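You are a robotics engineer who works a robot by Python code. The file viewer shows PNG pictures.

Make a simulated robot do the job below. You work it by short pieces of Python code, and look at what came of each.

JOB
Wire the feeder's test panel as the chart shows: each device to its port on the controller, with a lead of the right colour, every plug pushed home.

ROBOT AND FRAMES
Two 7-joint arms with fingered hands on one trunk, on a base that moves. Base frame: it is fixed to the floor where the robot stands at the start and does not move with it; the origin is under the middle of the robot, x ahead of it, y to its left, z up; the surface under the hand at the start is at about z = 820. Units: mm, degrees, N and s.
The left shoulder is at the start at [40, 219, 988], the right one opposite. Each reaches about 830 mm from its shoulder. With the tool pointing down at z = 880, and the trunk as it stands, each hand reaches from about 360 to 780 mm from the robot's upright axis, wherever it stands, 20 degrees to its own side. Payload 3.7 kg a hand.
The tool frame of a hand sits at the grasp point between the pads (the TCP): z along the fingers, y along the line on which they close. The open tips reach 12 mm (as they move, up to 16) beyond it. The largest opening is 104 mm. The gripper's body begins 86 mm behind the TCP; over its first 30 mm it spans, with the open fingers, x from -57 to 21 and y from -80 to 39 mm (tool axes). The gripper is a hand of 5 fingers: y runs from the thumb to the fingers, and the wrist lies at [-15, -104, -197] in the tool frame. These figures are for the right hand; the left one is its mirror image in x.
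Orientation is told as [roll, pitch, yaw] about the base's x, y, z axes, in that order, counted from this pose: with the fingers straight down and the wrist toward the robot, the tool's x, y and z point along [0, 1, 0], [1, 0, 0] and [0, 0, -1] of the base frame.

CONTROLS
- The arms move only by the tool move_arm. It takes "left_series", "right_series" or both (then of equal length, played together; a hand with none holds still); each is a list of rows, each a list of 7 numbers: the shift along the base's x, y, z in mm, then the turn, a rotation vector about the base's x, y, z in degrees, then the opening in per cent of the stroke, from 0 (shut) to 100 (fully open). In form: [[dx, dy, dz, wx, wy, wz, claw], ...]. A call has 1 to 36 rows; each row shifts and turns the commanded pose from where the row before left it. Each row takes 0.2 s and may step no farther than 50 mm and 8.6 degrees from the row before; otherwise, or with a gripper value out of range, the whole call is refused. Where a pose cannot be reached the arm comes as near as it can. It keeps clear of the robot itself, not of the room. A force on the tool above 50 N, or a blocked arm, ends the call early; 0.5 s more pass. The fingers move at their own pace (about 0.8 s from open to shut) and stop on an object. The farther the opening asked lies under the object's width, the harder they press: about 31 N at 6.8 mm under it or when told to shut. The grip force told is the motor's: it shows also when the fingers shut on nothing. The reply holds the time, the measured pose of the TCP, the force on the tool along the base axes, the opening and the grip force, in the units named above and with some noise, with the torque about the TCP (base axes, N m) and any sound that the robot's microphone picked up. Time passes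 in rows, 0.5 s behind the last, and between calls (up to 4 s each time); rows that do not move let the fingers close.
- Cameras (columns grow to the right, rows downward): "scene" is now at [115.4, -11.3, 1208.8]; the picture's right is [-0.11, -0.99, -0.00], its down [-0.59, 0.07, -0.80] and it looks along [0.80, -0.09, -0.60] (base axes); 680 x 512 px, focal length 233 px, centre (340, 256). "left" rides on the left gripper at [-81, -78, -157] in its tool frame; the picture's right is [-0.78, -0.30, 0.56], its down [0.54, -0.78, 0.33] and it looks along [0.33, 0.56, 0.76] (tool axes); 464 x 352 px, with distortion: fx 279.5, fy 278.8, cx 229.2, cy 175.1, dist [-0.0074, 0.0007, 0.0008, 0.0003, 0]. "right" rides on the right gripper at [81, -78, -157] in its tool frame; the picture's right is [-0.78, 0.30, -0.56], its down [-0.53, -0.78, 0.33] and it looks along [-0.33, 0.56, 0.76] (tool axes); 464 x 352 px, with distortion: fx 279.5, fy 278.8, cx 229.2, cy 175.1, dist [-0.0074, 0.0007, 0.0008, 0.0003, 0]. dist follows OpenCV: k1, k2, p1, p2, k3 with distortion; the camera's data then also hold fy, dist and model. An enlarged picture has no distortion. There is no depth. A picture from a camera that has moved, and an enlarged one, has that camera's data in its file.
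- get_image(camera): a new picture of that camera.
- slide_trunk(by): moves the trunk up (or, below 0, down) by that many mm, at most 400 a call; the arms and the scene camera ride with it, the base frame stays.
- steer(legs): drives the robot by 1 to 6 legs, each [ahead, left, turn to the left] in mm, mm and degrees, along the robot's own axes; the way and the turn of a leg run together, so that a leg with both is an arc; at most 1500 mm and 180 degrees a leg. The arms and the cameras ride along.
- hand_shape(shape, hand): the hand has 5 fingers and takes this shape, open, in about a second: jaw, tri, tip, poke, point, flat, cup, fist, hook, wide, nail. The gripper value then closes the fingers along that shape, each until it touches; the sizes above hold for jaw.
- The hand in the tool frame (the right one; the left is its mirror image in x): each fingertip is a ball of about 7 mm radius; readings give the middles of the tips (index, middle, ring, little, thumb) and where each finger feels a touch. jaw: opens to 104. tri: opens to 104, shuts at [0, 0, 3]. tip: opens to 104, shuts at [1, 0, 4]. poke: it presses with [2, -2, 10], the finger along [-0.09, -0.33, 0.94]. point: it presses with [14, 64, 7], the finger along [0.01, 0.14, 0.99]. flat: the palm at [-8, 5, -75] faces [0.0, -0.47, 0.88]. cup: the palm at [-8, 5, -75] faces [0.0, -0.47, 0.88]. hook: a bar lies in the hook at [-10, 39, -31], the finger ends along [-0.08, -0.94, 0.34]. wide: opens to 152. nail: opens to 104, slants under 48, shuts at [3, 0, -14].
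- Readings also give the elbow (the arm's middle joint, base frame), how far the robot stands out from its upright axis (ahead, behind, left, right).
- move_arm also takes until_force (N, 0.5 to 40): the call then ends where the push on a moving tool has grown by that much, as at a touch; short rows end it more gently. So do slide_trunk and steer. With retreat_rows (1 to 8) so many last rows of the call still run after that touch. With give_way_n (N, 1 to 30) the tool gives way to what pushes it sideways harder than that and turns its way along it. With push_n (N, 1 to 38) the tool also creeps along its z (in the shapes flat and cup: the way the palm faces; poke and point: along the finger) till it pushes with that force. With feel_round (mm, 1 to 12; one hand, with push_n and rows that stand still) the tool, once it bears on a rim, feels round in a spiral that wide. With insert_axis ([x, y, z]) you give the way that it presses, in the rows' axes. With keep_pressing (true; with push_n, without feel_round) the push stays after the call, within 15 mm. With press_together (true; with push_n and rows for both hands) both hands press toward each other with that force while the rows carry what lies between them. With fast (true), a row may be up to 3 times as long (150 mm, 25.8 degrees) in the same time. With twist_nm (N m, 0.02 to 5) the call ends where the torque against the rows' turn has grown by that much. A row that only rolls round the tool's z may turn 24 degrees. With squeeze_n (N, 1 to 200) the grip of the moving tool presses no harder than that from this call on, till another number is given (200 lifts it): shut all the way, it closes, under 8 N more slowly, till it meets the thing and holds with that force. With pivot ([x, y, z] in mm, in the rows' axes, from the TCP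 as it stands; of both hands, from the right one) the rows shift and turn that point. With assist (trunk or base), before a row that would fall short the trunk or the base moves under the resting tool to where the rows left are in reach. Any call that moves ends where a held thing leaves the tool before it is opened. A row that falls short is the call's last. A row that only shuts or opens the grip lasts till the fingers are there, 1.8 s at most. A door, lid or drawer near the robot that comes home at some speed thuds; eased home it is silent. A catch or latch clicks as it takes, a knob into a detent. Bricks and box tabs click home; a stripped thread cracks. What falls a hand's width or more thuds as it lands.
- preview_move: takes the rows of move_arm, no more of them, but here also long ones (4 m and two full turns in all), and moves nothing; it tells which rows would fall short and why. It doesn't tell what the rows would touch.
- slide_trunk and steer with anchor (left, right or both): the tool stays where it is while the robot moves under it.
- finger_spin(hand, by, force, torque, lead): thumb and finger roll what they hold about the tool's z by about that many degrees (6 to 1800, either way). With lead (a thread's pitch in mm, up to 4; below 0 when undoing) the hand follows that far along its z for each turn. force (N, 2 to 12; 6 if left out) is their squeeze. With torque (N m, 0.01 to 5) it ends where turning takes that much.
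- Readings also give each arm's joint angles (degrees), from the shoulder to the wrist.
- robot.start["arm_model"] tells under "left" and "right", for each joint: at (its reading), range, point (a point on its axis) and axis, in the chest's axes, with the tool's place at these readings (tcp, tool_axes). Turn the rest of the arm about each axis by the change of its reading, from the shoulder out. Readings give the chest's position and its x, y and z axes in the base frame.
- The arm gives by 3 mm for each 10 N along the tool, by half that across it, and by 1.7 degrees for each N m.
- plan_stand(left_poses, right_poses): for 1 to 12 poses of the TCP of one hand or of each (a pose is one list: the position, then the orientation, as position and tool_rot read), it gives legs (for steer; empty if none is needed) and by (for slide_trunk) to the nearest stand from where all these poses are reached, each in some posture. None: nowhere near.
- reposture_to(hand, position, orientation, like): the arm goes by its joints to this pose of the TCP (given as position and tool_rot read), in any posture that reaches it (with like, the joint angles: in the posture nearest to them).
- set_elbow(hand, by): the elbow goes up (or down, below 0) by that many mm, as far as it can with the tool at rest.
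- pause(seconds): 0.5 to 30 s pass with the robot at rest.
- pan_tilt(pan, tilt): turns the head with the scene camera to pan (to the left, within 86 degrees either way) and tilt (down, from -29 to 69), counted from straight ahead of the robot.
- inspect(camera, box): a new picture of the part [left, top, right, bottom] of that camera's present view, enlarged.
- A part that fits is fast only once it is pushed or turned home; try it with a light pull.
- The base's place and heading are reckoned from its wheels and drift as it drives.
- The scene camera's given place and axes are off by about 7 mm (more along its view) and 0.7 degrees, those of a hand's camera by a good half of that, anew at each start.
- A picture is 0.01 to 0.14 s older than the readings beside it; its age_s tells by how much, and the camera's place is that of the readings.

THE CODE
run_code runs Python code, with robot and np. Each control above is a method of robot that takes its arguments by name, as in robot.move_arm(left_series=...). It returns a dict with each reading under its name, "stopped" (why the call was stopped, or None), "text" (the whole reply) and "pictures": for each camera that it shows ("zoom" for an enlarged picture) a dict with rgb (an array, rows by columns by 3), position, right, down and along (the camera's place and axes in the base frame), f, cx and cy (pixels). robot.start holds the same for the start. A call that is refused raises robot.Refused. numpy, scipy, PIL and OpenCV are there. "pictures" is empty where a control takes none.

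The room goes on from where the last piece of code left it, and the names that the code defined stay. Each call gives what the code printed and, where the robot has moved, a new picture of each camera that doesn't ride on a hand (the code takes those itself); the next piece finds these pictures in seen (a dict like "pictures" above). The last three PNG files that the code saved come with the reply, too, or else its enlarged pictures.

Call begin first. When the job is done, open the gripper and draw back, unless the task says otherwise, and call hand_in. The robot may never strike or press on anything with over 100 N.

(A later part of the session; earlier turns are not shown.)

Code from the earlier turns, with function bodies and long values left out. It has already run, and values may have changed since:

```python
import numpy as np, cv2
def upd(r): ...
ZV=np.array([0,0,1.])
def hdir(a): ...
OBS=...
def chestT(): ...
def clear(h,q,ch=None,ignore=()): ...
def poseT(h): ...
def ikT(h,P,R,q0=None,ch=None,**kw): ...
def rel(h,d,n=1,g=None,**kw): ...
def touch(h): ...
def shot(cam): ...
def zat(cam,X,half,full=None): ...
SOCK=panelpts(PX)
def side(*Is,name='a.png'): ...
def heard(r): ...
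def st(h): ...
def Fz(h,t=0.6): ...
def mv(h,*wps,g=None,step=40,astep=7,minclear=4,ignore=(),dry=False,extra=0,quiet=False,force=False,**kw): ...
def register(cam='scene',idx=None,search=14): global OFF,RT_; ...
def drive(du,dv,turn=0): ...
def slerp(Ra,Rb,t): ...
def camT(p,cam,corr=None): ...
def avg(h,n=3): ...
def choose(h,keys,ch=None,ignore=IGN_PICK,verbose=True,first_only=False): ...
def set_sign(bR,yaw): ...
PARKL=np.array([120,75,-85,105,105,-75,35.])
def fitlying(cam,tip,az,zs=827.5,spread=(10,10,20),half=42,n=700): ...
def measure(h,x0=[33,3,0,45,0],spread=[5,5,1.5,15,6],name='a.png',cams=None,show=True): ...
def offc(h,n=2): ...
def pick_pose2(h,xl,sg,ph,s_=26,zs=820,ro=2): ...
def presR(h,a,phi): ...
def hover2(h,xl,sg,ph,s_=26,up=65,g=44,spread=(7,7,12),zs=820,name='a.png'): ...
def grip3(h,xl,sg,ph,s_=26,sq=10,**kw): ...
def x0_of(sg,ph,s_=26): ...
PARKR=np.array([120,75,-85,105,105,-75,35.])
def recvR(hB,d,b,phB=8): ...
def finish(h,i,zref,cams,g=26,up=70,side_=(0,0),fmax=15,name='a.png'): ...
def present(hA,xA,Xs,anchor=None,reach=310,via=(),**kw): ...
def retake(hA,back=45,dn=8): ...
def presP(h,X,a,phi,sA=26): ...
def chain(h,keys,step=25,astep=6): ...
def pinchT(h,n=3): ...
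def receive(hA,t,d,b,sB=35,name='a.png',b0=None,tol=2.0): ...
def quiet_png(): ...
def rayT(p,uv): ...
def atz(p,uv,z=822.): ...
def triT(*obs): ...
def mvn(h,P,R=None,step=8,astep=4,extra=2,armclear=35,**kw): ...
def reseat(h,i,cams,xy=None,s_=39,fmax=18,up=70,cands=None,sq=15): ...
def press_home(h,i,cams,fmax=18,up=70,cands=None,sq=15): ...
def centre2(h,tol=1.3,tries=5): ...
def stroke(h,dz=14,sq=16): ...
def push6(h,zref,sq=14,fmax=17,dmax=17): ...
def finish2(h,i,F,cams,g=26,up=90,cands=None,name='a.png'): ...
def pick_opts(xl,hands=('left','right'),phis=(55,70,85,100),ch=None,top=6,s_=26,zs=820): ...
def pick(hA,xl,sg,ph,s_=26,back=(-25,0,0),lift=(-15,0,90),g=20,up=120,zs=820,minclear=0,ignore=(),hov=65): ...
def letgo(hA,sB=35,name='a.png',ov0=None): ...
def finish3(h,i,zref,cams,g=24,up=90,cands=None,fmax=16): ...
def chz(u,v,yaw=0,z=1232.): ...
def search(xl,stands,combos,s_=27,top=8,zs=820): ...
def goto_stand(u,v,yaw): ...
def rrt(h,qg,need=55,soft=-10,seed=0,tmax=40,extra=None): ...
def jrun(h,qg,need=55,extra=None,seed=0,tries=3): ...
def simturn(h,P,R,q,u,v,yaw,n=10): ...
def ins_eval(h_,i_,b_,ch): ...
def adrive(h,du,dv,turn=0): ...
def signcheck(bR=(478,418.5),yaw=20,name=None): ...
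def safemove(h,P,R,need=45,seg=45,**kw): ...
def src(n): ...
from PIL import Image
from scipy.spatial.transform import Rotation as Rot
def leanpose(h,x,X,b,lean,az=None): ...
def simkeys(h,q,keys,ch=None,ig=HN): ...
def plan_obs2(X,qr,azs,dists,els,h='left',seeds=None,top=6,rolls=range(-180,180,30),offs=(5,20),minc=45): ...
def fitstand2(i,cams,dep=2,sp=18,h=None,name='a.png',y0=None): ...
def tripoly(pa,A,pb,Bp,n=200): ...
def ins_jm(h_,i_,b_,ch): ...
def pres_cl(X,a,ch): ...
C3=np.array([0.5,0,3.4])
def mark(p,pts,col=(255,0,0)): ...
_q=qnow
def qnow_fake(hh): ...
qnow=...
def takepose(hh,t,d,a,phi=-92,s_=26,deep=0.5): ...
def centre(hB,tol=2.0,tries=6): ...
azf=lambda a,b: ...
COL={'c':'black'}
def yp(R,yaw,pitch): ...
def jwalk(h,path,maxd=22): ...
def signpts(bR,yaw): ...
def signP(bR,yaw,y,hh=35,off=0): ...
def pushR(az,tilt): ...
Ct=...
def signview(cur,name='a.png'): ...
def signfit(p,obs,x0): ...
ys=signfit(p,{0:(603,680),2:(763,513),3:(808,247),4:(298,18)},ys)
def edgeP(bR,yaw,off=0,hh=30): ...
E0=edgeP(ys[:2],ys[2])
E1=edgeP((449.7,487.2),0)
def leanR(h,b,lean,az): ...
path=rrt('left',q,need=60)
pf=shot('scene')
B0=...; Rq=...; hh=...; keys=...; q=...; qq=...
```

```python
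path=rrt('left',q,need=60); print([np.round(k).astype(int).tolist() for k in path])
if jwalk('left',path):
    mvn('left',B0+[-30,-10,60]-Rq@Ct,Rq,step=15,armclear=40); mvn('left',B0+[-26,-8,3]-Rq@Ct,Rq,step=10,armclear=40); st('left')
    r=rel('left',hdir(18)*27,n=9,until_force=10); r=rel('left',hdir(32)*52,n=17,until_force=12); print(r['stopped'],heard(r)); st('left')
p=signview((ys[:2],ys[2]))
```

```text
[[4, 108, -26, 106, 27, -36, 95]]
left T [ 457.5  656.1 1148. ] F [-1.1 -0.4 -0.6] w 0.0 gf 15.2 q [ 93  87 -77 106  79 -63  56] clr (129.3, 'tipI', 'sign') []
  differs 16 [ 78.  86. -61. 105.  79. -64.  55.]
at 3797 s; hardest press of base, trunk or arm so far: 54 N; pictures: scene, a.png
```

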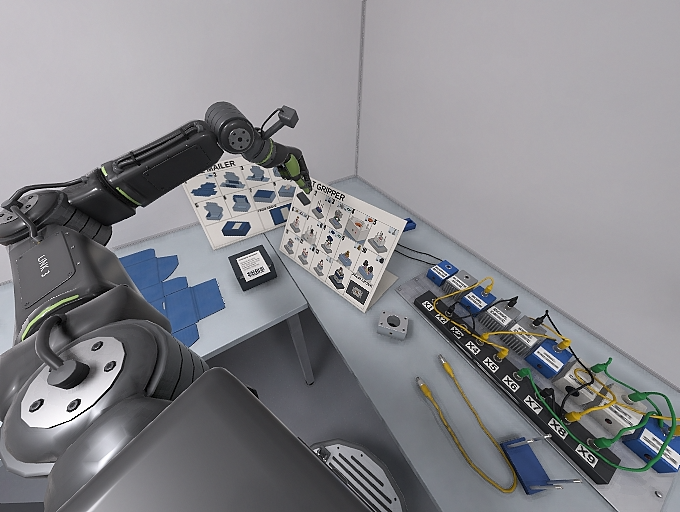

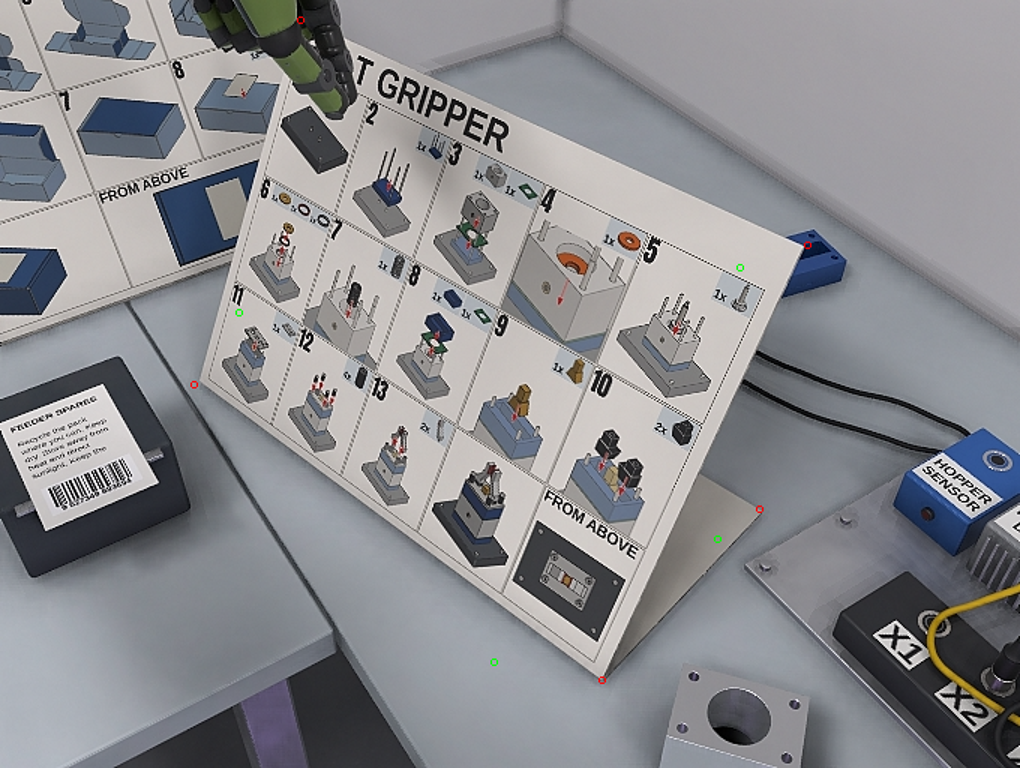

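```python
K=[(B0+[-45,-35,170]-Rq@Ct,Rq),(B0+[-30,-10,60]-Rq@Ct,Rq),(B0+[-26,-8,3]-Rq@Ct,Rq),(B0+hdir(25)*80-Rq@Ct,Rq)]
for o_ in simkeys('left',qnow('left'),[poseT('left')]+K[:3],ig=[]): print(o_)
print(simkeys('left',qnow('left'),[poseT('left')]+K,ig=['sign','signleg','signbase'])[-1])
```

```text
([83, 96, -89, 108, 32, -48, 71], np.float64(0.0), 35, (119.9, 'tipI', 'sign'))
([74, 87, -100, 95, 11, -37, 95], np.float64(0.0), 38, (44.0, 'tipI', 'sign'))
([68, 81, -103, 89, -1, -36, 110], np.float64(0.0), 44, (10.4, 'tipI', 'sign'))
([72, 62, -103, 63, 11, -28, 101], np.float64(0.0), 44, (59.2, 'tipT', 'table'))
at 3797 s; hardest press of base, trunk or arm so far: 54 N; pictures: none, as the robot has not moved
```

```python
for P_,R_ in K[:3]: mvn('left',P_,R_,step=18,astep=6,armclear=40,extra=1)
st('left')
r=rel('left',hdir(18)*27,n=9,until_force=10); r=rel('left',hdir(32)*52,n=17,until_force=12); print(r['stopped'],heard(r)); st('left')
p=signview((ys[:2],ys[2]))
```

```text
left T [398.8 813.6 901.1] F [-0.2  0.3 -0.2] w 0.0 gf 14.9 q [ 63  82 -97  90  -2 -36 110] clr (14.4, 'tipI', 'sign') []
None []
left T [469.5 847.7 901.9] F [-1.2 -0.3  0.3] w 0.0 gf 15.6 q [  73   69 -104   72    7  -31  104] clr (-14.0, 't1', 'sign') []
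at 3809 s; hardest press of base, trunk or arm so far: 54 N; pictures: scene, a.png
```

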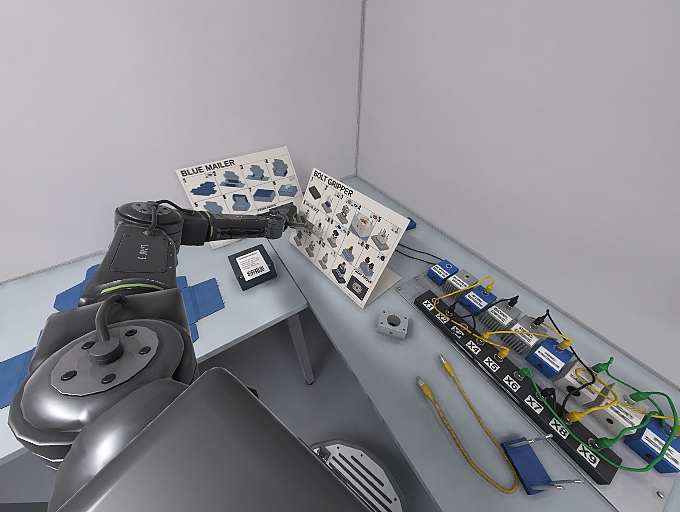

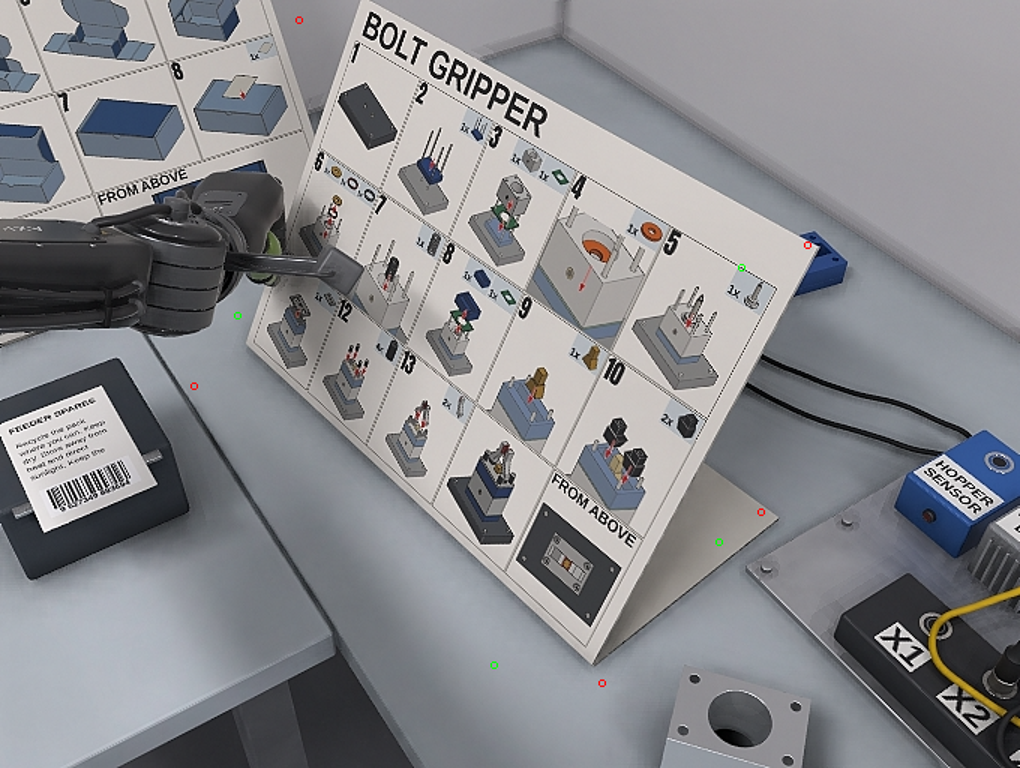

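```python
ys=signfit(p,{0:(593,664),2:(780,519),3:(820,247),1:(243,346)},ys); print(signpts(ys[:2],ys[2]))
```

```text
sign [503.6 452.3   9. ] res [-1.1  1.3 -2.1 -1.5  2.5 -0.2 -0.  -0.5] centre err [ 19.4 -22.5]
[array([503.6, 452.3, 820. ]), array([436.9, 873. , 820. ]), array([694.2, 482.5, 820. ]), array([ 661.6,  477.3, 1080. ]), array([ 594.9,  898.1, 1080. ])]
at 3809 s; hardest press of base, trunk or arm so far: 54 N; pictures: none, as the robot has not moved
```

```python
Pl,Rl_=poseT('left'); rel('left',hdir(195)*40+ZV*15,n=4); mvn('left',Pl+[-55,-40,120],Rl_,step=15,armclear=40); mvn('left',Pl+[-60,-120,280],Rl_,step=25,armclear=40); st('left')
def edgepinch(bR,yaw,al=45,hh=100,ins=15):
    Rz=Rot.from_euler('z',yaw,degrees=True).as_matrix(); y=np.array([0.852,0,-0.524]); s=np.array([-0.524,0,-0.852]); z=np.cos(np.radians(al))*np.array([0,1.,0])+np.sin(np.radians(al))*s
    R=Rz@np.array([np.cross(y,z),y,z]).T; X=np.array([bR[0],bR[1],820.])+Rz@(np.array([hh*160/260,ins,hh])+y*2); return X-R@[0,0,3.4],R
for st_ in [None,(220,120,22),(230,140,30)]:
  ch=chestT() if st_ is None else chz(*st_)
  for al in (20,35,50):
    G0,RG=edgepinch(ys[:2],ys[2],al); G1,RG1=edgepinch((449.7,487.2),0,al)
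    keys=[(G0+[0,-90,80],RG),(edgepinch(ys[:2],ys[2],al,ins=-30)[0],RG),(G0,RG),(G1,RG1)]
    q=choose('right',keys,ch=ch,verbose=False)
    if q is None: print(st_,al,None); continue
    o=simkeys('right',q,keys,ch,ig=['sign','signleg','signbase']); qq=ikT('right',G0,RG,np.array(o[1][0],float),ch)[0]
    print(st_,al,np.round(q).astype(int),[(k[0],k[2],k[3]) for k in o[1:]],clear('right',qq,ch,ignore=['signleg']+[(n,'sign') for n in ('tipI','tipT','i1','t1')]))
```

```text
left T [ 410.3  727.4 1182. ] F [0.9 0.4 0. ] w 0.0 gf 14.8 q [ 94  91 -77 116  45 -71  61] clr (210.9, 'tipI', 'sign') []
None 20 [  98   13 -126  103    9  -30 -150] [([84, -3, -125, 75, 6, -24, -150], 20, (23.2, 'c3', 'alu')), ([83, -12, -125, 77, 14, -42, -148], 11, (34.5, 'edge', 'alu'))] (20.2, 'c1', 'sign')
None 35 [ 66  18 -77  98  49 -56 126] [([61, 1, -81, 70, 46, -44, 120], 24, (38.0, 'c3', 'alu')), ([57, -6, -82, 74, 28, -54, 141], 17, (44.4, 'c3', 'alu'))] (18.5, 'c1', 'sign')
None 50 [ 64  10 -67  89  55 -74 106] [([62, -7, -71, 59, 52, -60, 98], 16, (54.3, 'c3', 'alu')), ([60, -12, -74, 64, 40, -64, 119], 11, (58.1, 'c3', 'alu'))] (15.3, 'c1', 'sign')
(220, 120, 22) 20 [  95   19 -123  118    7  -42 -154] [([82, 3, -122, 93, 3, -37, -153], 19, (23.2, 'c3', 'alu')), ([78, -7, -120, 93, 8, -56, -151], 16, (34.5, 'edge', 'alu'))] (20.2, 'c1', 'sign')
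(220, 120, 22) 35 [ 68  25 -84 114  43 -58 140] [([62, 8, -88, 89, 37, -48, 137], 31, (38.0, 'c3', 'alu')), ([56, -1, -88, 91, 22, -62, 153], 19, (44.4, 'c3', 'alu'))] (18.5, 'c1', 'sign')
(220, 120, 22) 50 [ 77  20 -86 107  60 -65 126] [([70, 3, -90, 82, 55, -56, 121], 26, (54.3, 'c3', 'alu')), ([68, -5, -92, 84, 44, -64, 141], 18, (58.1, 'c3', 'alu'))] (15.2, 'c1', 'sign')
(230, 140, 30) 20 [  93   32 -123  129    3  -50 -155] [([80, 15, -121, 104, -1, -46, -153], 19, (23.2, 'c3', 'alu')), ([75, 4, -118, 104, 4, -65, -150], 20, (34.5, 'edge', 'alu'))] (20.2, 'c1', 'sign')
(230, 140, 30) 35 [ 64  37 -81 125  38 -62 146] [([58, 20, -85, 102, 30, -54, 144], 28, (38.0, 'c3', 'alu')), ([53, 10, -85, 103, 17, -69, 158], 14, (44.4, 'c3', 'alu'))] (18.5, 'c1', 'sign')
(230, 140, 30) 50 [ 62  30 -71 119  53 -77 126] [([58, 15, -77, 96, 44, -67, 122], 38, (54.3, 'c3', 'alu')), ([56, 6, -79, 97, 33, -76, 139], 29, (58.1, 'c3', 'alu'))] (15.2, 'c1', 'sign')
at 3815 s; hardest press of base, trunk or arm so far: 54 N; pictures: scene
```

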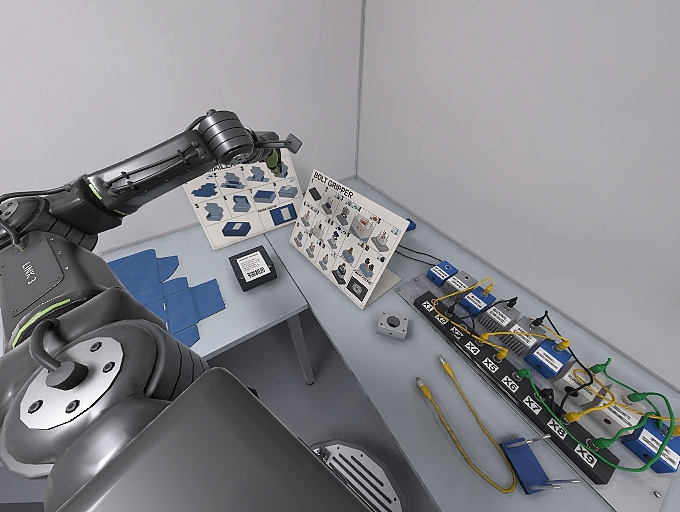

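```python
al=35; G0,RG=edgepinch(ys[:2],ys[2],al); G1,RG1=edgepinch((449.7,487.2),0,al); Gs=edgepinch(ys[:2],ys[2],al,ins=-30)[0]
keys=[(G0+[0,-90,80],RG),(Gs,RG),(G0,RG),(G1,RG1)]; q=choose('right',keys,verbose=False)
rel('right',[0,0,0],g=36,squeeze_n=8); jrun('right',q,need=60)
mvn('right',Gs,RG,step=15,armclear=40); st('right')
zr_=zat('right',G0,70); side(mark(zr_,[G0]+[np.array(signpts(ys[:2],ys[2])[0])*(1-t_)+np.array(signpts(ys[:2],ys[2])[3])*t_ for t_ in (.2,.3,.4,.5,.6)]),zat('scene',G0,90)['rgb'],name='a.png')
```

```text
path [[66, 18, -77, 98, 49, -56, 126]]
right T [ 566.   385.1 1000.3] F [-0.5  0.9  0.3] w 37.8 gf 0.1 q [ 66  18 -78  98  50 -56 127] clr (65.9, 'tipI', 'sign') []
right T [571.3 429.7 922.6] F [-0.3  0.8  0.2] w 37.8 gf 0.1 q [ 60  10 -81  82  44 -46 123] clr (21.1, 'tipI', 'sign') []
at 3820 s; hardest press of base, trunk or arm so far: 54 N; pictures: scene, a.png
```

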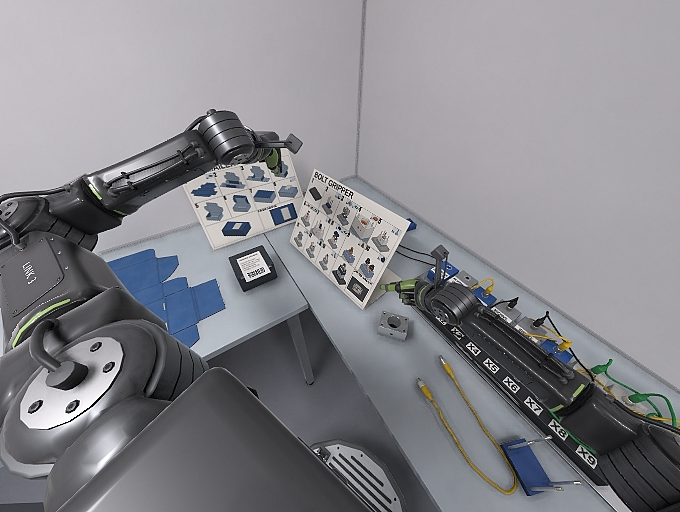

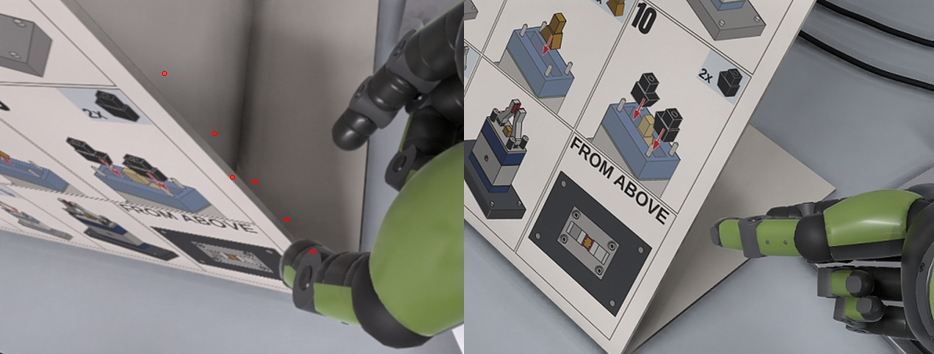

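```python
dy=-RG[:,1]*6
mvn('right',Gs+dy,RG,step=6,armclear=40); r=rel('right',G0-Gs,n=12,until_force=2.5); print(r['stopped'],touch('right'))
I1=zat('right',G0,50)['rgb']
if not r['stopped']:
    r=rel('right',[0,0,0],g=0,n=7,squeeze_n=8); print(avg('right',1),Fz('right',.5))
    Pg,Rg=poseT('right'); Rt_=Rot.from_euler('z',-7,degrees=True).as_matrix()@Rg
    mv('right',(Pg+(G1-G0),Rt_),step=3,astep=1,quiet=True,ignore=['sign','signleg','signbase'],until_force=15,extra=0); st('right'); print(avg('right',1))
p=signview((ys[:2],ys[2])); side(I1,zat('right',poseT('right')[0],50)['rgb'],name='b.png')
```

```text
None None
w 2.2 gf 8.2 tips [[1.9, 4.9, 3.2], [0.2, -9.1, 1.7]] touch [[2.2, -1.3, 4.1], [0.1, -4.3, 1.3]] [ 0.5  0.1 -0.4]
right T [509.7 497.  922.6] F [-0.4 -0.4  0.9] w 1.4 gf 8.0 q [ 60  -5 -85  75  30 -53 143] clr (-7.5, 'i2', 'sign') []
w 1.4 gf 8.1 tips [[1.9, 4.9, 3.2], [1.4, -9.2, 1.7]] touch [[2.3, -0.4, 4.2], [1.5, -3.0, 2.3]]
at 3832 s; hardest press of base, trunk or arm so far: 54 N; pictures: scene, a.png, b.png
```

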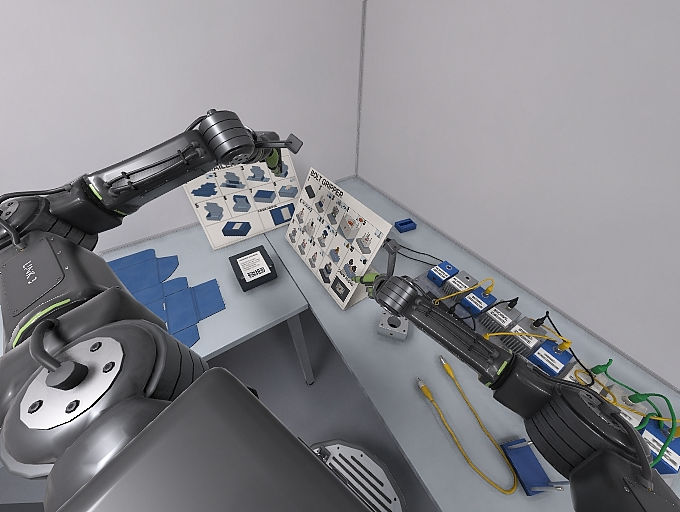

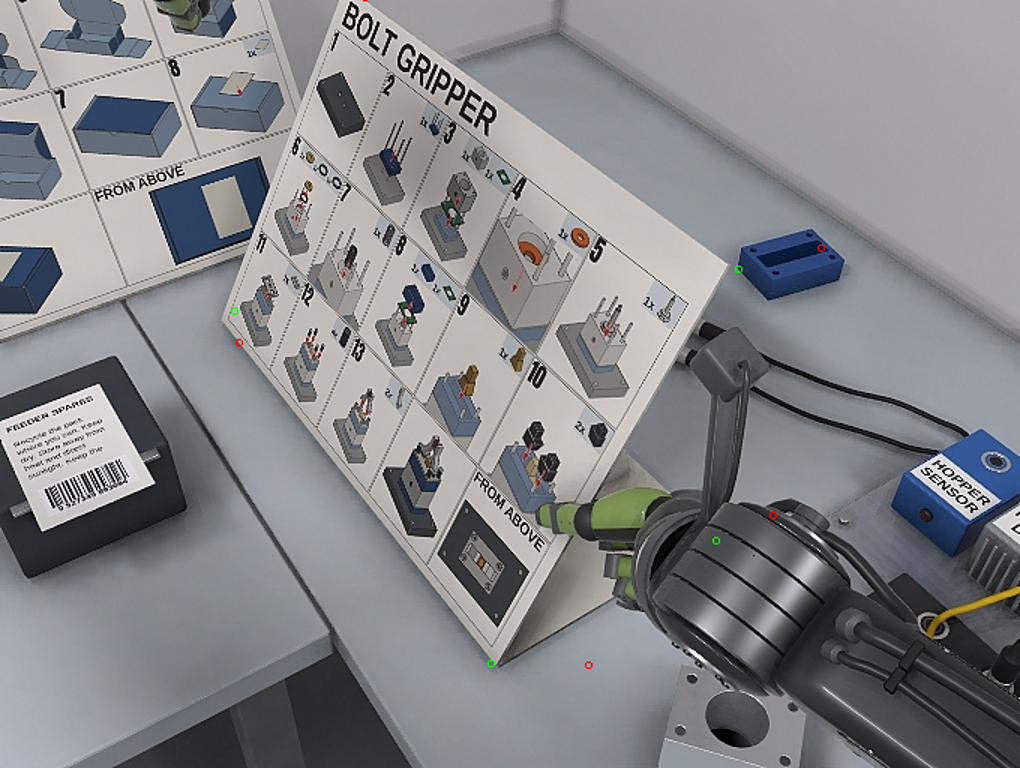

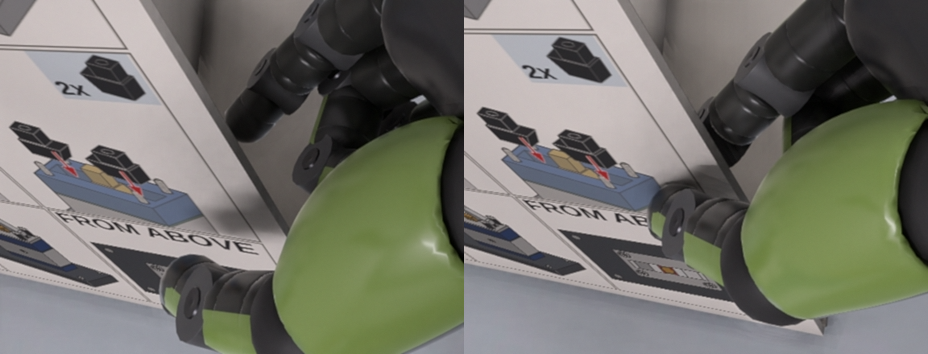

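```python
rel('right',[0,0,0],g=34,squeeze_n=18); rel('right',[0,0,0],n=2); rel('right',[3,-50,3],n=7); set_sign((447,487),1.5)
Pg,Rg=poseT('right'); mvn('right',Pg+[30,-100,130],Rg,step=20,armclear=40); jrun('right',PARKR,need=70)
p=signview(((449.7,487.2),0))
```

```text
path [[120, 75, -85, 105, 105, -75, 35]]
right T [ 690.6  -25.2 1269.3] F [ 0.5 -0.2  0.1] w 37.0 gf 0.1 q [113  74 -77 105 103 -77  36] clr (238.8, 'fore', 'chart') []
at 3841 s; hardest press of base, trunk or arm so far: 54 N; pictures: scene, a.png
```

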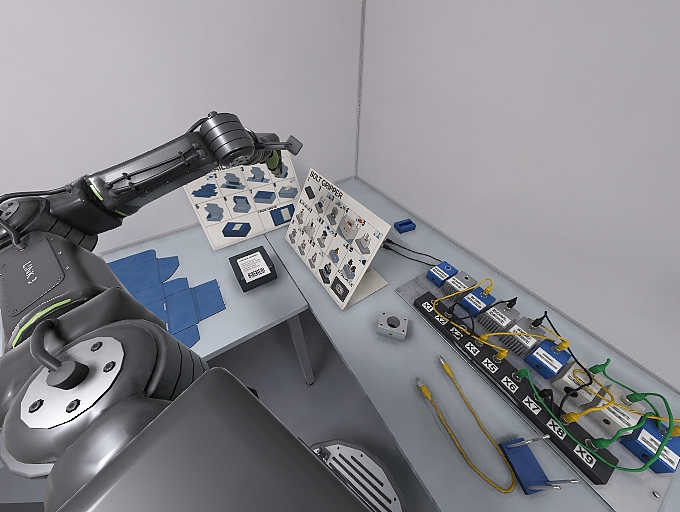

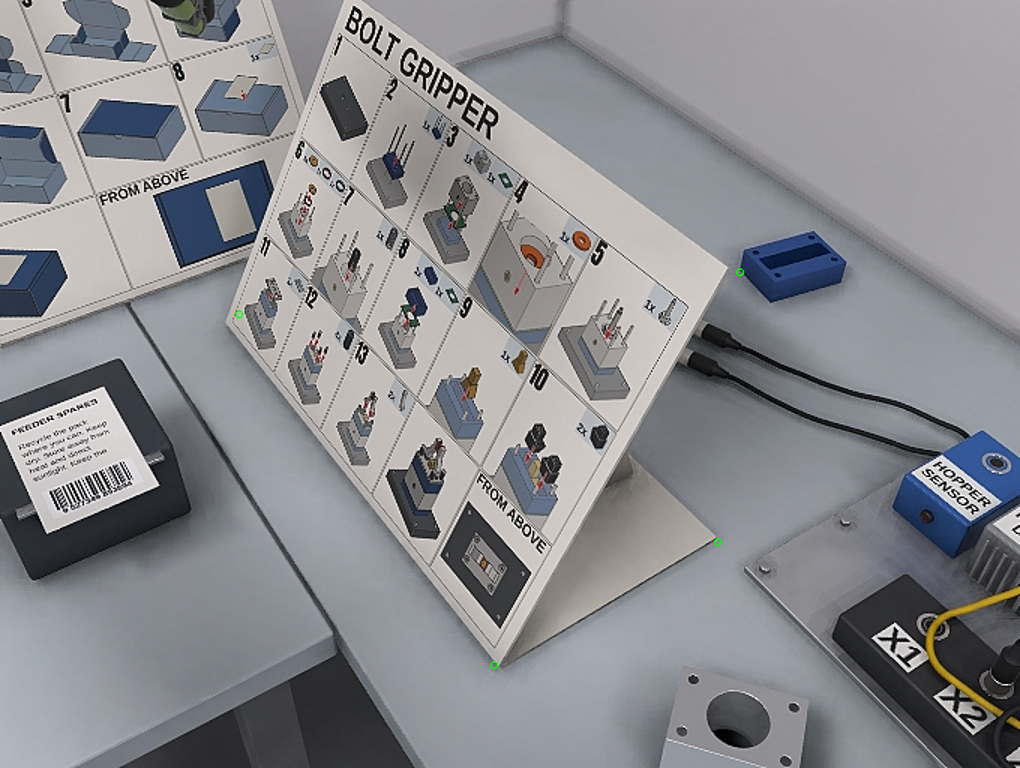

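```python
ys=signfit(p,{0:(498,665),2:(718,540),3:(729,269),1:(226,323)},[449,487,1])
jrun('left',PARKL,need=70); upd(robot.pan_tilt(pan=-8,tilt=47))
c,C=chestT(); drive(265-c[0],95-c[1]); register()
Rv=recvR('right',-ZV,75,0); mvn('right',[740,215,1060],Rv,step=25,astep=7,armclear=50); st('right')
Xk=SOCK[2]+[5,0,25]
zr_=zat('right',Xk,75); zs_=zat('scene',Xk,80); zl_=zat('left',Xk,80)
Image.fromarray(zr_['rgb']).resize((928,708)).save('a.png'); Image.fromarray(zs_['rgb']).save('b.png'); Image.fromarray(zl_['rgb']).resize((928,708)).save('c.png')
print(camT(zr_,'right')[0],camT(zs_,'scene')[0],camT(zl_,'left')[0])
```

```text
sign [449.5 485.3   1.9] res [-1.9  1.3 -2.9 -1.5  4.   0.  -0.4 -1. ] centre err [-7.4  1.2]
  path [[120, 75, -85, 105, 105, -75, 35]]
left T [ 465.7  515.1 1268.8] F [-0.2  0.3 -0.8] w 0.0 gf 14.8 q [115  75 -79 105 104 -76  35] clr (211.6, 'tipI', 'sign') []
clear [(176.4, 'tipI', 'sign'), (157.9, 'fore', 'chart')]
None [] chest [ 265.9   95.1 1234.5]
register n 4 shift [-0.8  0.1] rot 0.02 res 0.10
right T [ 741.   215.6 1060.4] F [ 0.1  0.  -0.2] w 37.0 gf 0.0 q [ 96  42 -93 107  86 -54  14] clr (134.2, 'fore', 'chart') []
[ 646.1  158.9 1217. ] [ 368.8  121.6 1448.9] [ 486.9  504.9 1440. ]
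at 3853 s; hardest press of base, trunk or arm so far: 54 N; pictures: scene, a.png, b.png, c.png
```

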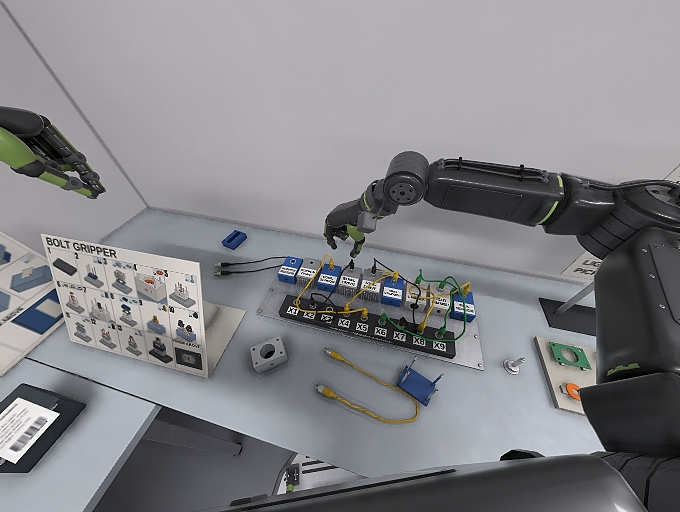

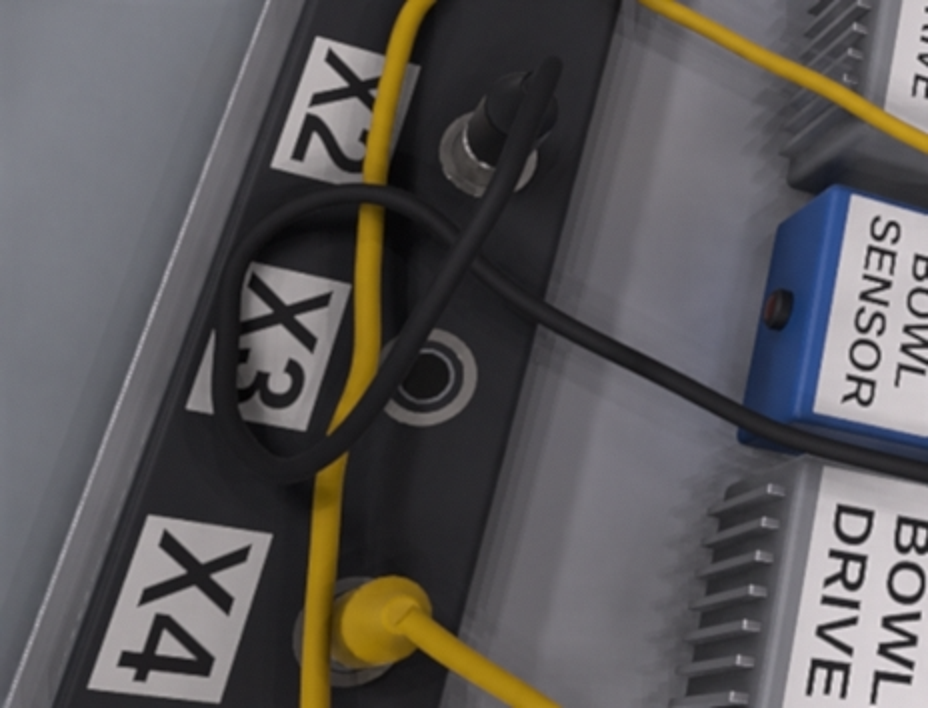

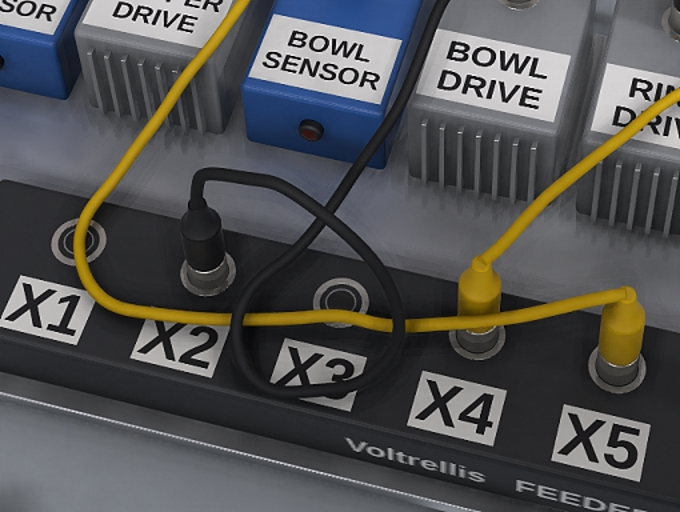

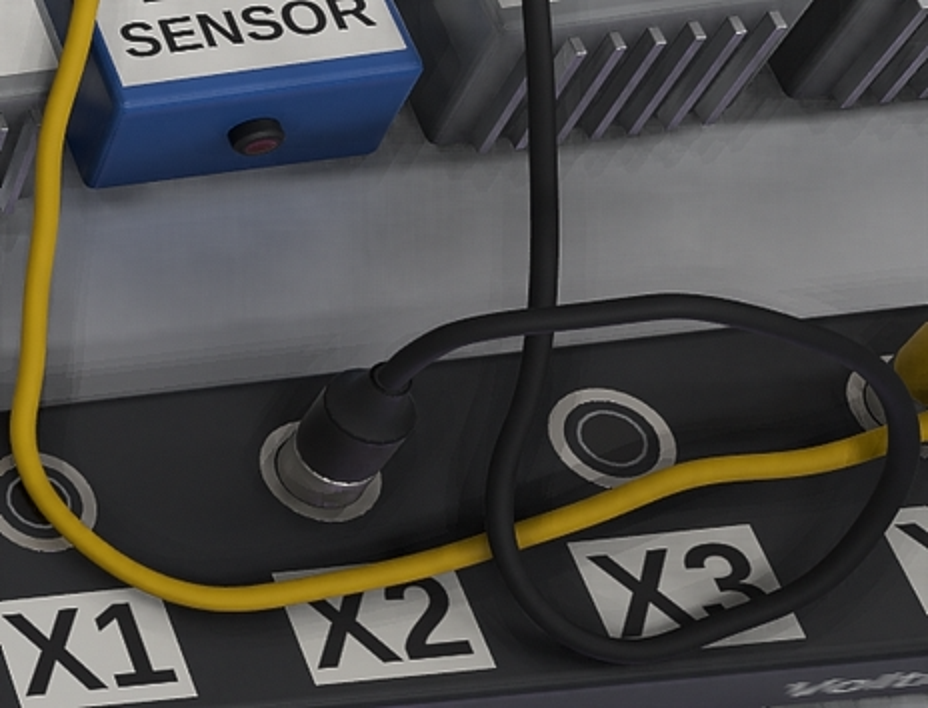

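```python
Lb=np.array([(390,380),(440,335),(510,322),(580,315),(670,303),(760,318),(840,345),(890,385),(905,440),(880,520),(820,580),(740,625),(650,652)])/2
Rb=np.array([(548,70),(520,150),(480,230),(440,295),(400,360),(360,425),(325,455),(285,468),(245,445),(225,390),(230,300),(255,240)])/2
print(np.round(tripoly(zl_,Lb,zr_,Rb),1))
print(np.round(tripoly(zl_,np.array([(570,635),(520,590),(500,520),(510,440),(535,370),(545,280),(543,150)])/2,zr_,np.array([(255,240),(310,205),(370,193),(430,220),(480,275),(560,320),(660,375),(760,425),(850,455)])/2),1))
Sy=[(240,5),(190,80),(140,155),(95,205),(80,245),(90,285),(130,310),(200,317),(280,318),(340,318),(400,326),(480,320)]
Ly=np.array([(80,0),(50,120),(38,280),(22,430),(35,490),(80,545),(160,590),(240,598),(380,578),(500,545),(600,510),(690,475),(800,460),(900,435)])/2
print(np.round(tripoly(zs_,Sy[3:],zl_,Ly),1))
```

```text
[[695.8 284.8 887.    0.1]
 [692.2 285.4 915.    0.1]
 [691.  276.4 920.5   0.1]
 [689.9 266.8 923.1   0. ]
 [687.5 256.2 930.    0.1]
 [684.7 242.7 926.3   0. ]
 [681.8 229.1 918.    0. ]
 [678.9 218.  904.9   0.1]
 [673.2 213.6 892.8   0.2]
 [661.1 221.8 889.8   0. ]
 [658.4 227.2 873.3   3.1]
 [659.1 231.8 850.1   3.8]
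 [661.2 237.  826.2   1.2]]
[[656.7 261.1 855.5   0.2]
 [663.5 268.4 861.7   0.2]
 [673.4 271.  872.    0.2]
 [685.8 266.  877.5   0.1]
 [697.9 257.7 878.9   0.2]
 [712.4 251.8 884.2   0.2]
 [736.4 243.8 887.9   0.1]]
[[640.2 298.2 974.4   0.1]
 [645.5 310.4 938.9   0. ]
 [658.4 319.4 889.6   0. ]
 [666.8 311.5 862.6   0. ]
 [719.9 313.8 766.5   0.1]
 [672.8 257.3 871.4   0.1]
 [678.5 237.4 870.7   0.1]
 [678.9 215.9 874.3   0.2]
 [874.3 229.6 540.4   0.4]]
at 3853 s; hardest press of base, trunk or arm so far: 54 N; pictures: none, as the robot has not moved
```

```python
Sb=[(330,220),(360,250),(385,285),(398,315),(397,345),(380,375),(345,391),(300,394)]
print(np.round(tripoly(zs_,Sb,zr_,Rb),1)); print(np.round(tripoly(zs_,Sb,zl_,Lb),1))
```

```text
[[684.4 240.6 922.6   0. ]
 [682.3 230.  911.8   0.1]
 [680.9 221.3 895.8   0. ]
 [666.7 212.7 903.8   0.1]
 [673.9 216.1 870.3   1.1]
 [671.6 221.4 850.5   0. ]
 [692.9 242.8 788.7   0.1]
 [700.1 264.8 762.    0. ]]
[[701.4 247.  894.2   0. ]
 [719.4 242.9 848.2   0.1]
 [675.  219.4 906.3   0. ]
 [742.  235.8 766.1   0. ]
 [668.3 213.9 880.6   0.3]
 [662.5 218.3 868.7   0.3]
 [656.9 229.3 862.2   0.1]
 [652.4 244.1 861.    0.1]]
at 3853 s; hardest press of base, trunk or arm so far: 54 N; pictures: none, as the robot has not moved
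```

```python
COL['c']='yellow'
mvn('right',[760,0,1180],Rv,step=30,armclear=50)
z=zat('scene',[550,200,825],90); Image.fromarray(z['rgb']).save('b.png')
xa,ova=fitlying('scene',[605,232],72,spread=(15,15,15),n=1200); xb,ovb=fitlying('scene',[510,218],78,spread=(15,15,15),n=1200); side(ova,ovb,name='a.png')
hA='left'; sg=-1; ph=88
P,R=pick_pose2(hA,xa,sg,ph,26)
for X,a in [((720,190,1065),-65),((740,200,1070),-60),((720,230,1075),-65)]:
    Pp,Rp=presP(hA,X,a,-92); keys=[(P+ZV*130,R),(P,R),(P+ZV*120,R),((P+Pp)/2+ZV*70,slerp(R,Rp,0.4)),(Pp,Rp),(Pp-Rp[:,2]*45,Rp)]
    q=choose(hA,keys,verbose=False); print(X,a,None if q is None else np.round(q))
    if q is not None:
        for o_ in simkeys(hA,q,keys): print('    ',o_)
```

```text
lying [592.5 227.6  75.8] 0.85
lying [503.  221.5  79.6] 0.78
(720, 190, 1065) -65 [ 70.  26. -87. 130.  41. -80.  67.]
     ([56, 26, -98, 117, 22, -66, 67], np.float64(0.0), 16, (79.6, 'fore', 'sign'))
     ([69, 26, -88, 129, 39, -79, 67], np.float64(0.0), 15, (83.2, 'fore', 'sign'))
     ([60, 37, -71, 124, 45, -52, 76], np.float64(0.0), 15, (102.3, 'fore', 'sign'))
     ([24, 23, -45, 114, 24, -21, 102], np.float64(0.0), 21, (80.8, 'fore', 'sign'))
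     ([24, 32, -45, 117, 29, -17, 103], np.float64(0.0), 27, (74.0, 'fore', 'sign'))
(740, 200, 1070) -60 [ 100.   20. -116.  130.   44.  -60.   90.]
     ([81, 17, -125, 117, 22, -56, 95], np.float64(0.0), 16, (81.2, 'fore', 'sign'))
     ([98, 20, -117, 129, 42, -59, 91], np.float64(0.0), 15, (89.4, 'fore', 'sign'))
     ([88, 38, -102, 124, 34, -37, 105], np.float64(0.0), 15, (113.6, 'fore', 'sign'))
     ([35, 27, -57, 113, -8, -24, 142], np.float64(0.0), 21, (73.7, 'fore', 'sign'))
     ([33, 35, -55, 117, -7, -20, 144], np.float64(0.0), 27, (73.3, 'fore', 'sign'))
(720, 230, 1075) -65 [ 52.  23. -70. 130.  35. -91.  53.]
     ([40, 26, -80, 117, 19, -72, 50], np.float64(0.0), 16, (91.4, 'fore', 'sign'))
     ([51, 23, -71, 129, 33, -90, 52], np.float64(0.0), 15, (91.8, 'fore', 'sign'))
     ([42, 31, -49, 124, 49, -64, 59], np.float64(0.0), 15, (96.9, 'fore', 'sign'))
     ([19, 19, -31, 114, 49, -28, 74], np.float64(0.0), 21, (71.1, 'fore', 'sign'))
     ([18, 29, -30, 116, 60, -24, 71], np.float64(0.0), 28, (49.0, 'fore', 'sign'))
at 3855 s; hardest press of base, trunk or arm so far: 54 N; pictures: scene, b.png, a.png
```

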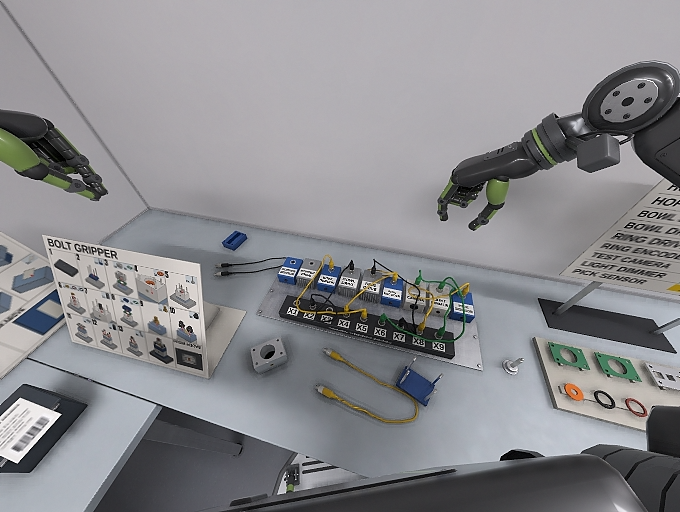

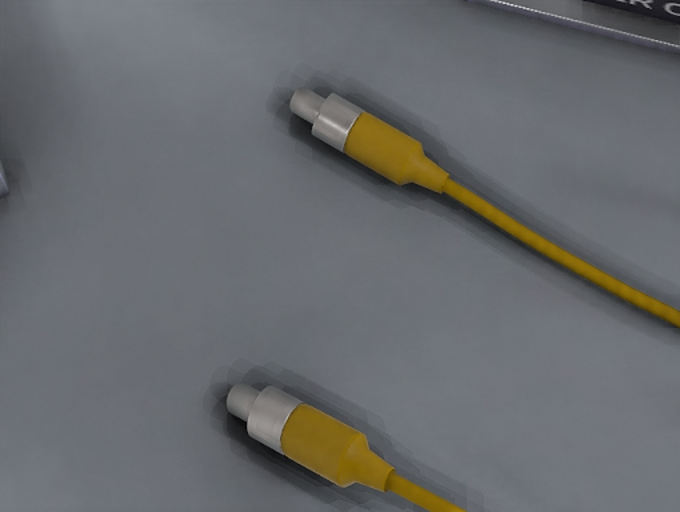

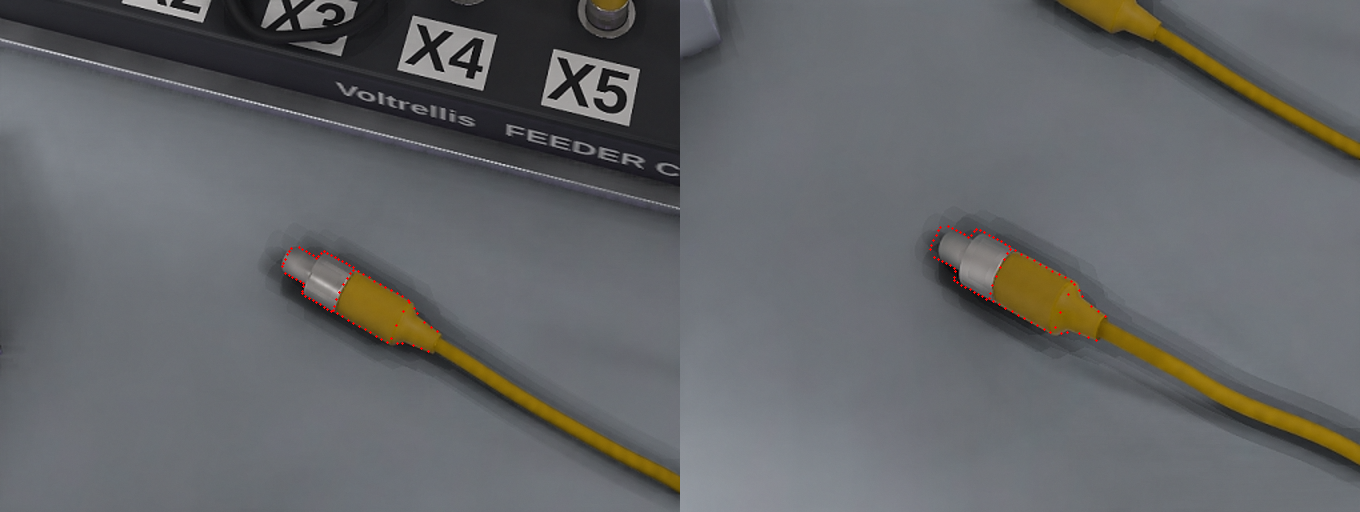

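```python
i=2; Rq=recvR('right',-ZV,50,0); qins=ikT('right',SOCK[i]+ZV*36-Rq@C3,Rq,np.array([73,11,-93,90,35,-56,51.]))[0]; print(np.round(qins),clear('right',qins,ignore=['ctrl']))
qnow=lambda hh: np.array([78,30,-25,85,80,-92,35.]) if hh=='left' else _q(hh)
try: O=plan_obs2(SOCK[i]+ZV*15,[qins],azs=(70,85,100,115),dists=(420,480),els=(35,45),seeds=[[81,55,-62,83,121,-96,-139],[100,66,-98,96,-58,65,50]],top=8)
finally: qnow=_q
rel(hA,[0,0,0],g=26,squeeze_n=18)
q=ikT(hA,P+ZV*130,R,np.array([52,23,-70,130,35,-91,53.]))[0]; path=rrt(hA,q,need=60); print([np.round(k).astype(int).tolist() for k in path])
```

```text
[ 68.  33. -92. 111.  35. -63.  62.] (13.8, 'i1', 'plug1')
128 (115, 480, 45, 90, 20) [ 654.  410. 1126.] [  74   45  -54   88  122  -88 -104] ((76.1, 't1', 'sign'), 149)
128 (115, 480, 45, 150, 20) [ 590.  380. 1126.] [ 95  62 -83 113 -54  76  22] ((99.2, 't1', 'sign'), 114)
128 (115, 480, 45, 120, 20) [ 625.  389. 1133.] [ 95  55 -84 100 -47  77  45] ((91.0, 't1', 'sign'), 126)
128 (115, 480, 45, 90, 20) [ 654.  410. 1126.] [ 94  50 -85  88 -42  77  66] ((76.1, 't1', 'sign'), 149)
126 (70, 420, 45, 150, 5) [ 746.  368. 1060.] [ 87  25 -81  61 113 -95 151] ((84.7, 'palm', 'sign'), 111)
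125 (85, 420, 45, 120, 5) [ 730.  382. 1054.] [ 95  27 -95  67 -55  88  13] ((76.8, 'i3', 'sign'), 112)
125 (115, 480, 45, 120, 20) [ 625.  389. 1133.] [  74   50  -54  100  120  -89 -126] ((91.0, 't1', 'sign'), 126)
125 (115, 420, 45, 90, 20) [ 672.  372. 1084.] [  69   41  -56   90  116  -83 -104] ((66.3, 'cam', 'sign'), 106)
[[86, 48, -67, 119, 51, -77, 36], [52, 23, -70, 130, 35, -91, 53]]
at 3856 s; hardest press of base, trunk or arm so far: 54 N; pictures: scene
```

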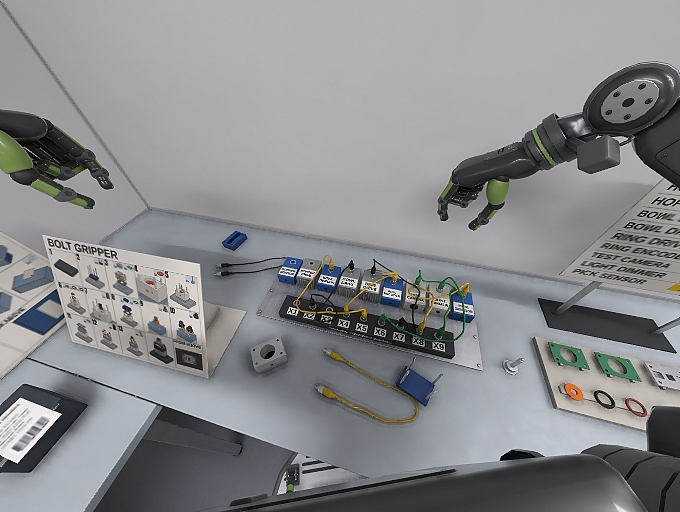

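```python
Oo=[k for k in O if k[1:6]==(115,480,45,90,20) and k[8][5]<0][0]
def dopick(hA,xl,sg,ph,s_=27,g=20,lift=70,hov=65):
    P,R=pick_pose2(hA,xl,sg,ph,s_)
    xl,ov=hover2(hA,xl,sg,ph,name=None,up=hov,g=40); st(hA)
    w=grip3(hA,xl,sg,ph,s_=s_,sq=12,g=g)
    if w>4:
        rel(hA,[0,0,lift],n=5); print(avg(hA,1),offc(hA,3))
        xA,ov2=measure(hA,x0=x0_of(sg,ph,s_),cams=[hA,'scene'],name=None); side(ov,*ov2,name='a.png'); st(hA); return xA
    side(ov,zat(hA,P,60)['rgb'],name='a.png')
if jwalk(hA,path): xA=dopick(hA,xa,sg,ph)
```

```text
left T [586.7 200.2 964.6] F [0.  0.6 0. ] w 27.3 gf 0.0 q [ 53  23 -71 130  35 -92  54] clr (89.8, 'fore', 'sign') []
lying [594.9 230.   76. ] 0.81
left T [573.8 219.8 898.6] F [-0.5  0.  -0.4] w 39.9 gf 0.1 q [ 45  30 -76 129  27 -81  51] clr (61.6, 'tipI', 'ctrl') []
down err [-1.3  0.2 -1.2] None True F [0.7 0.2 0.1]
  shut w 7.8 5.3 F [ 1.4 -0.8  6.8] z 832.0 [[-1.5, 9.5, 8.3], None, None, None, [-0.2, -7.2, 4.0]]
  lifted w 4.9 gf 11.6 tips [[-0.9, 12.5, 4.8], [0.4, -11.4, 2.4]] touch [[-0.9, 8.0, 3.3], [-0.2, -5.3, 3.8]]
w 4.9 gf 11.9 tips [[-0.9, 12.5, 4.8], [0.4, -11.4, 2.4]] touch [[-1.1, 7.5, 3.8], [0.2, -6.0, 3.9]] [-0.8  0.   0.7]
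inhand [ 22.8  -1.8   0.3 -75.4   7.9] 0.89 w 4.9 gf 11.8
left T [587.8 205.3 907.7] F [ 0.4  0.  -0.8] w 4.9 gf 11.8 q [ 46  26 -74 126  28 -84  51] clr (57.5, 'tipI', 'ctrl') []
at 3877 s; hardest press of base, trunk or arm so far: 54 N; pictures: scene, a.png
```

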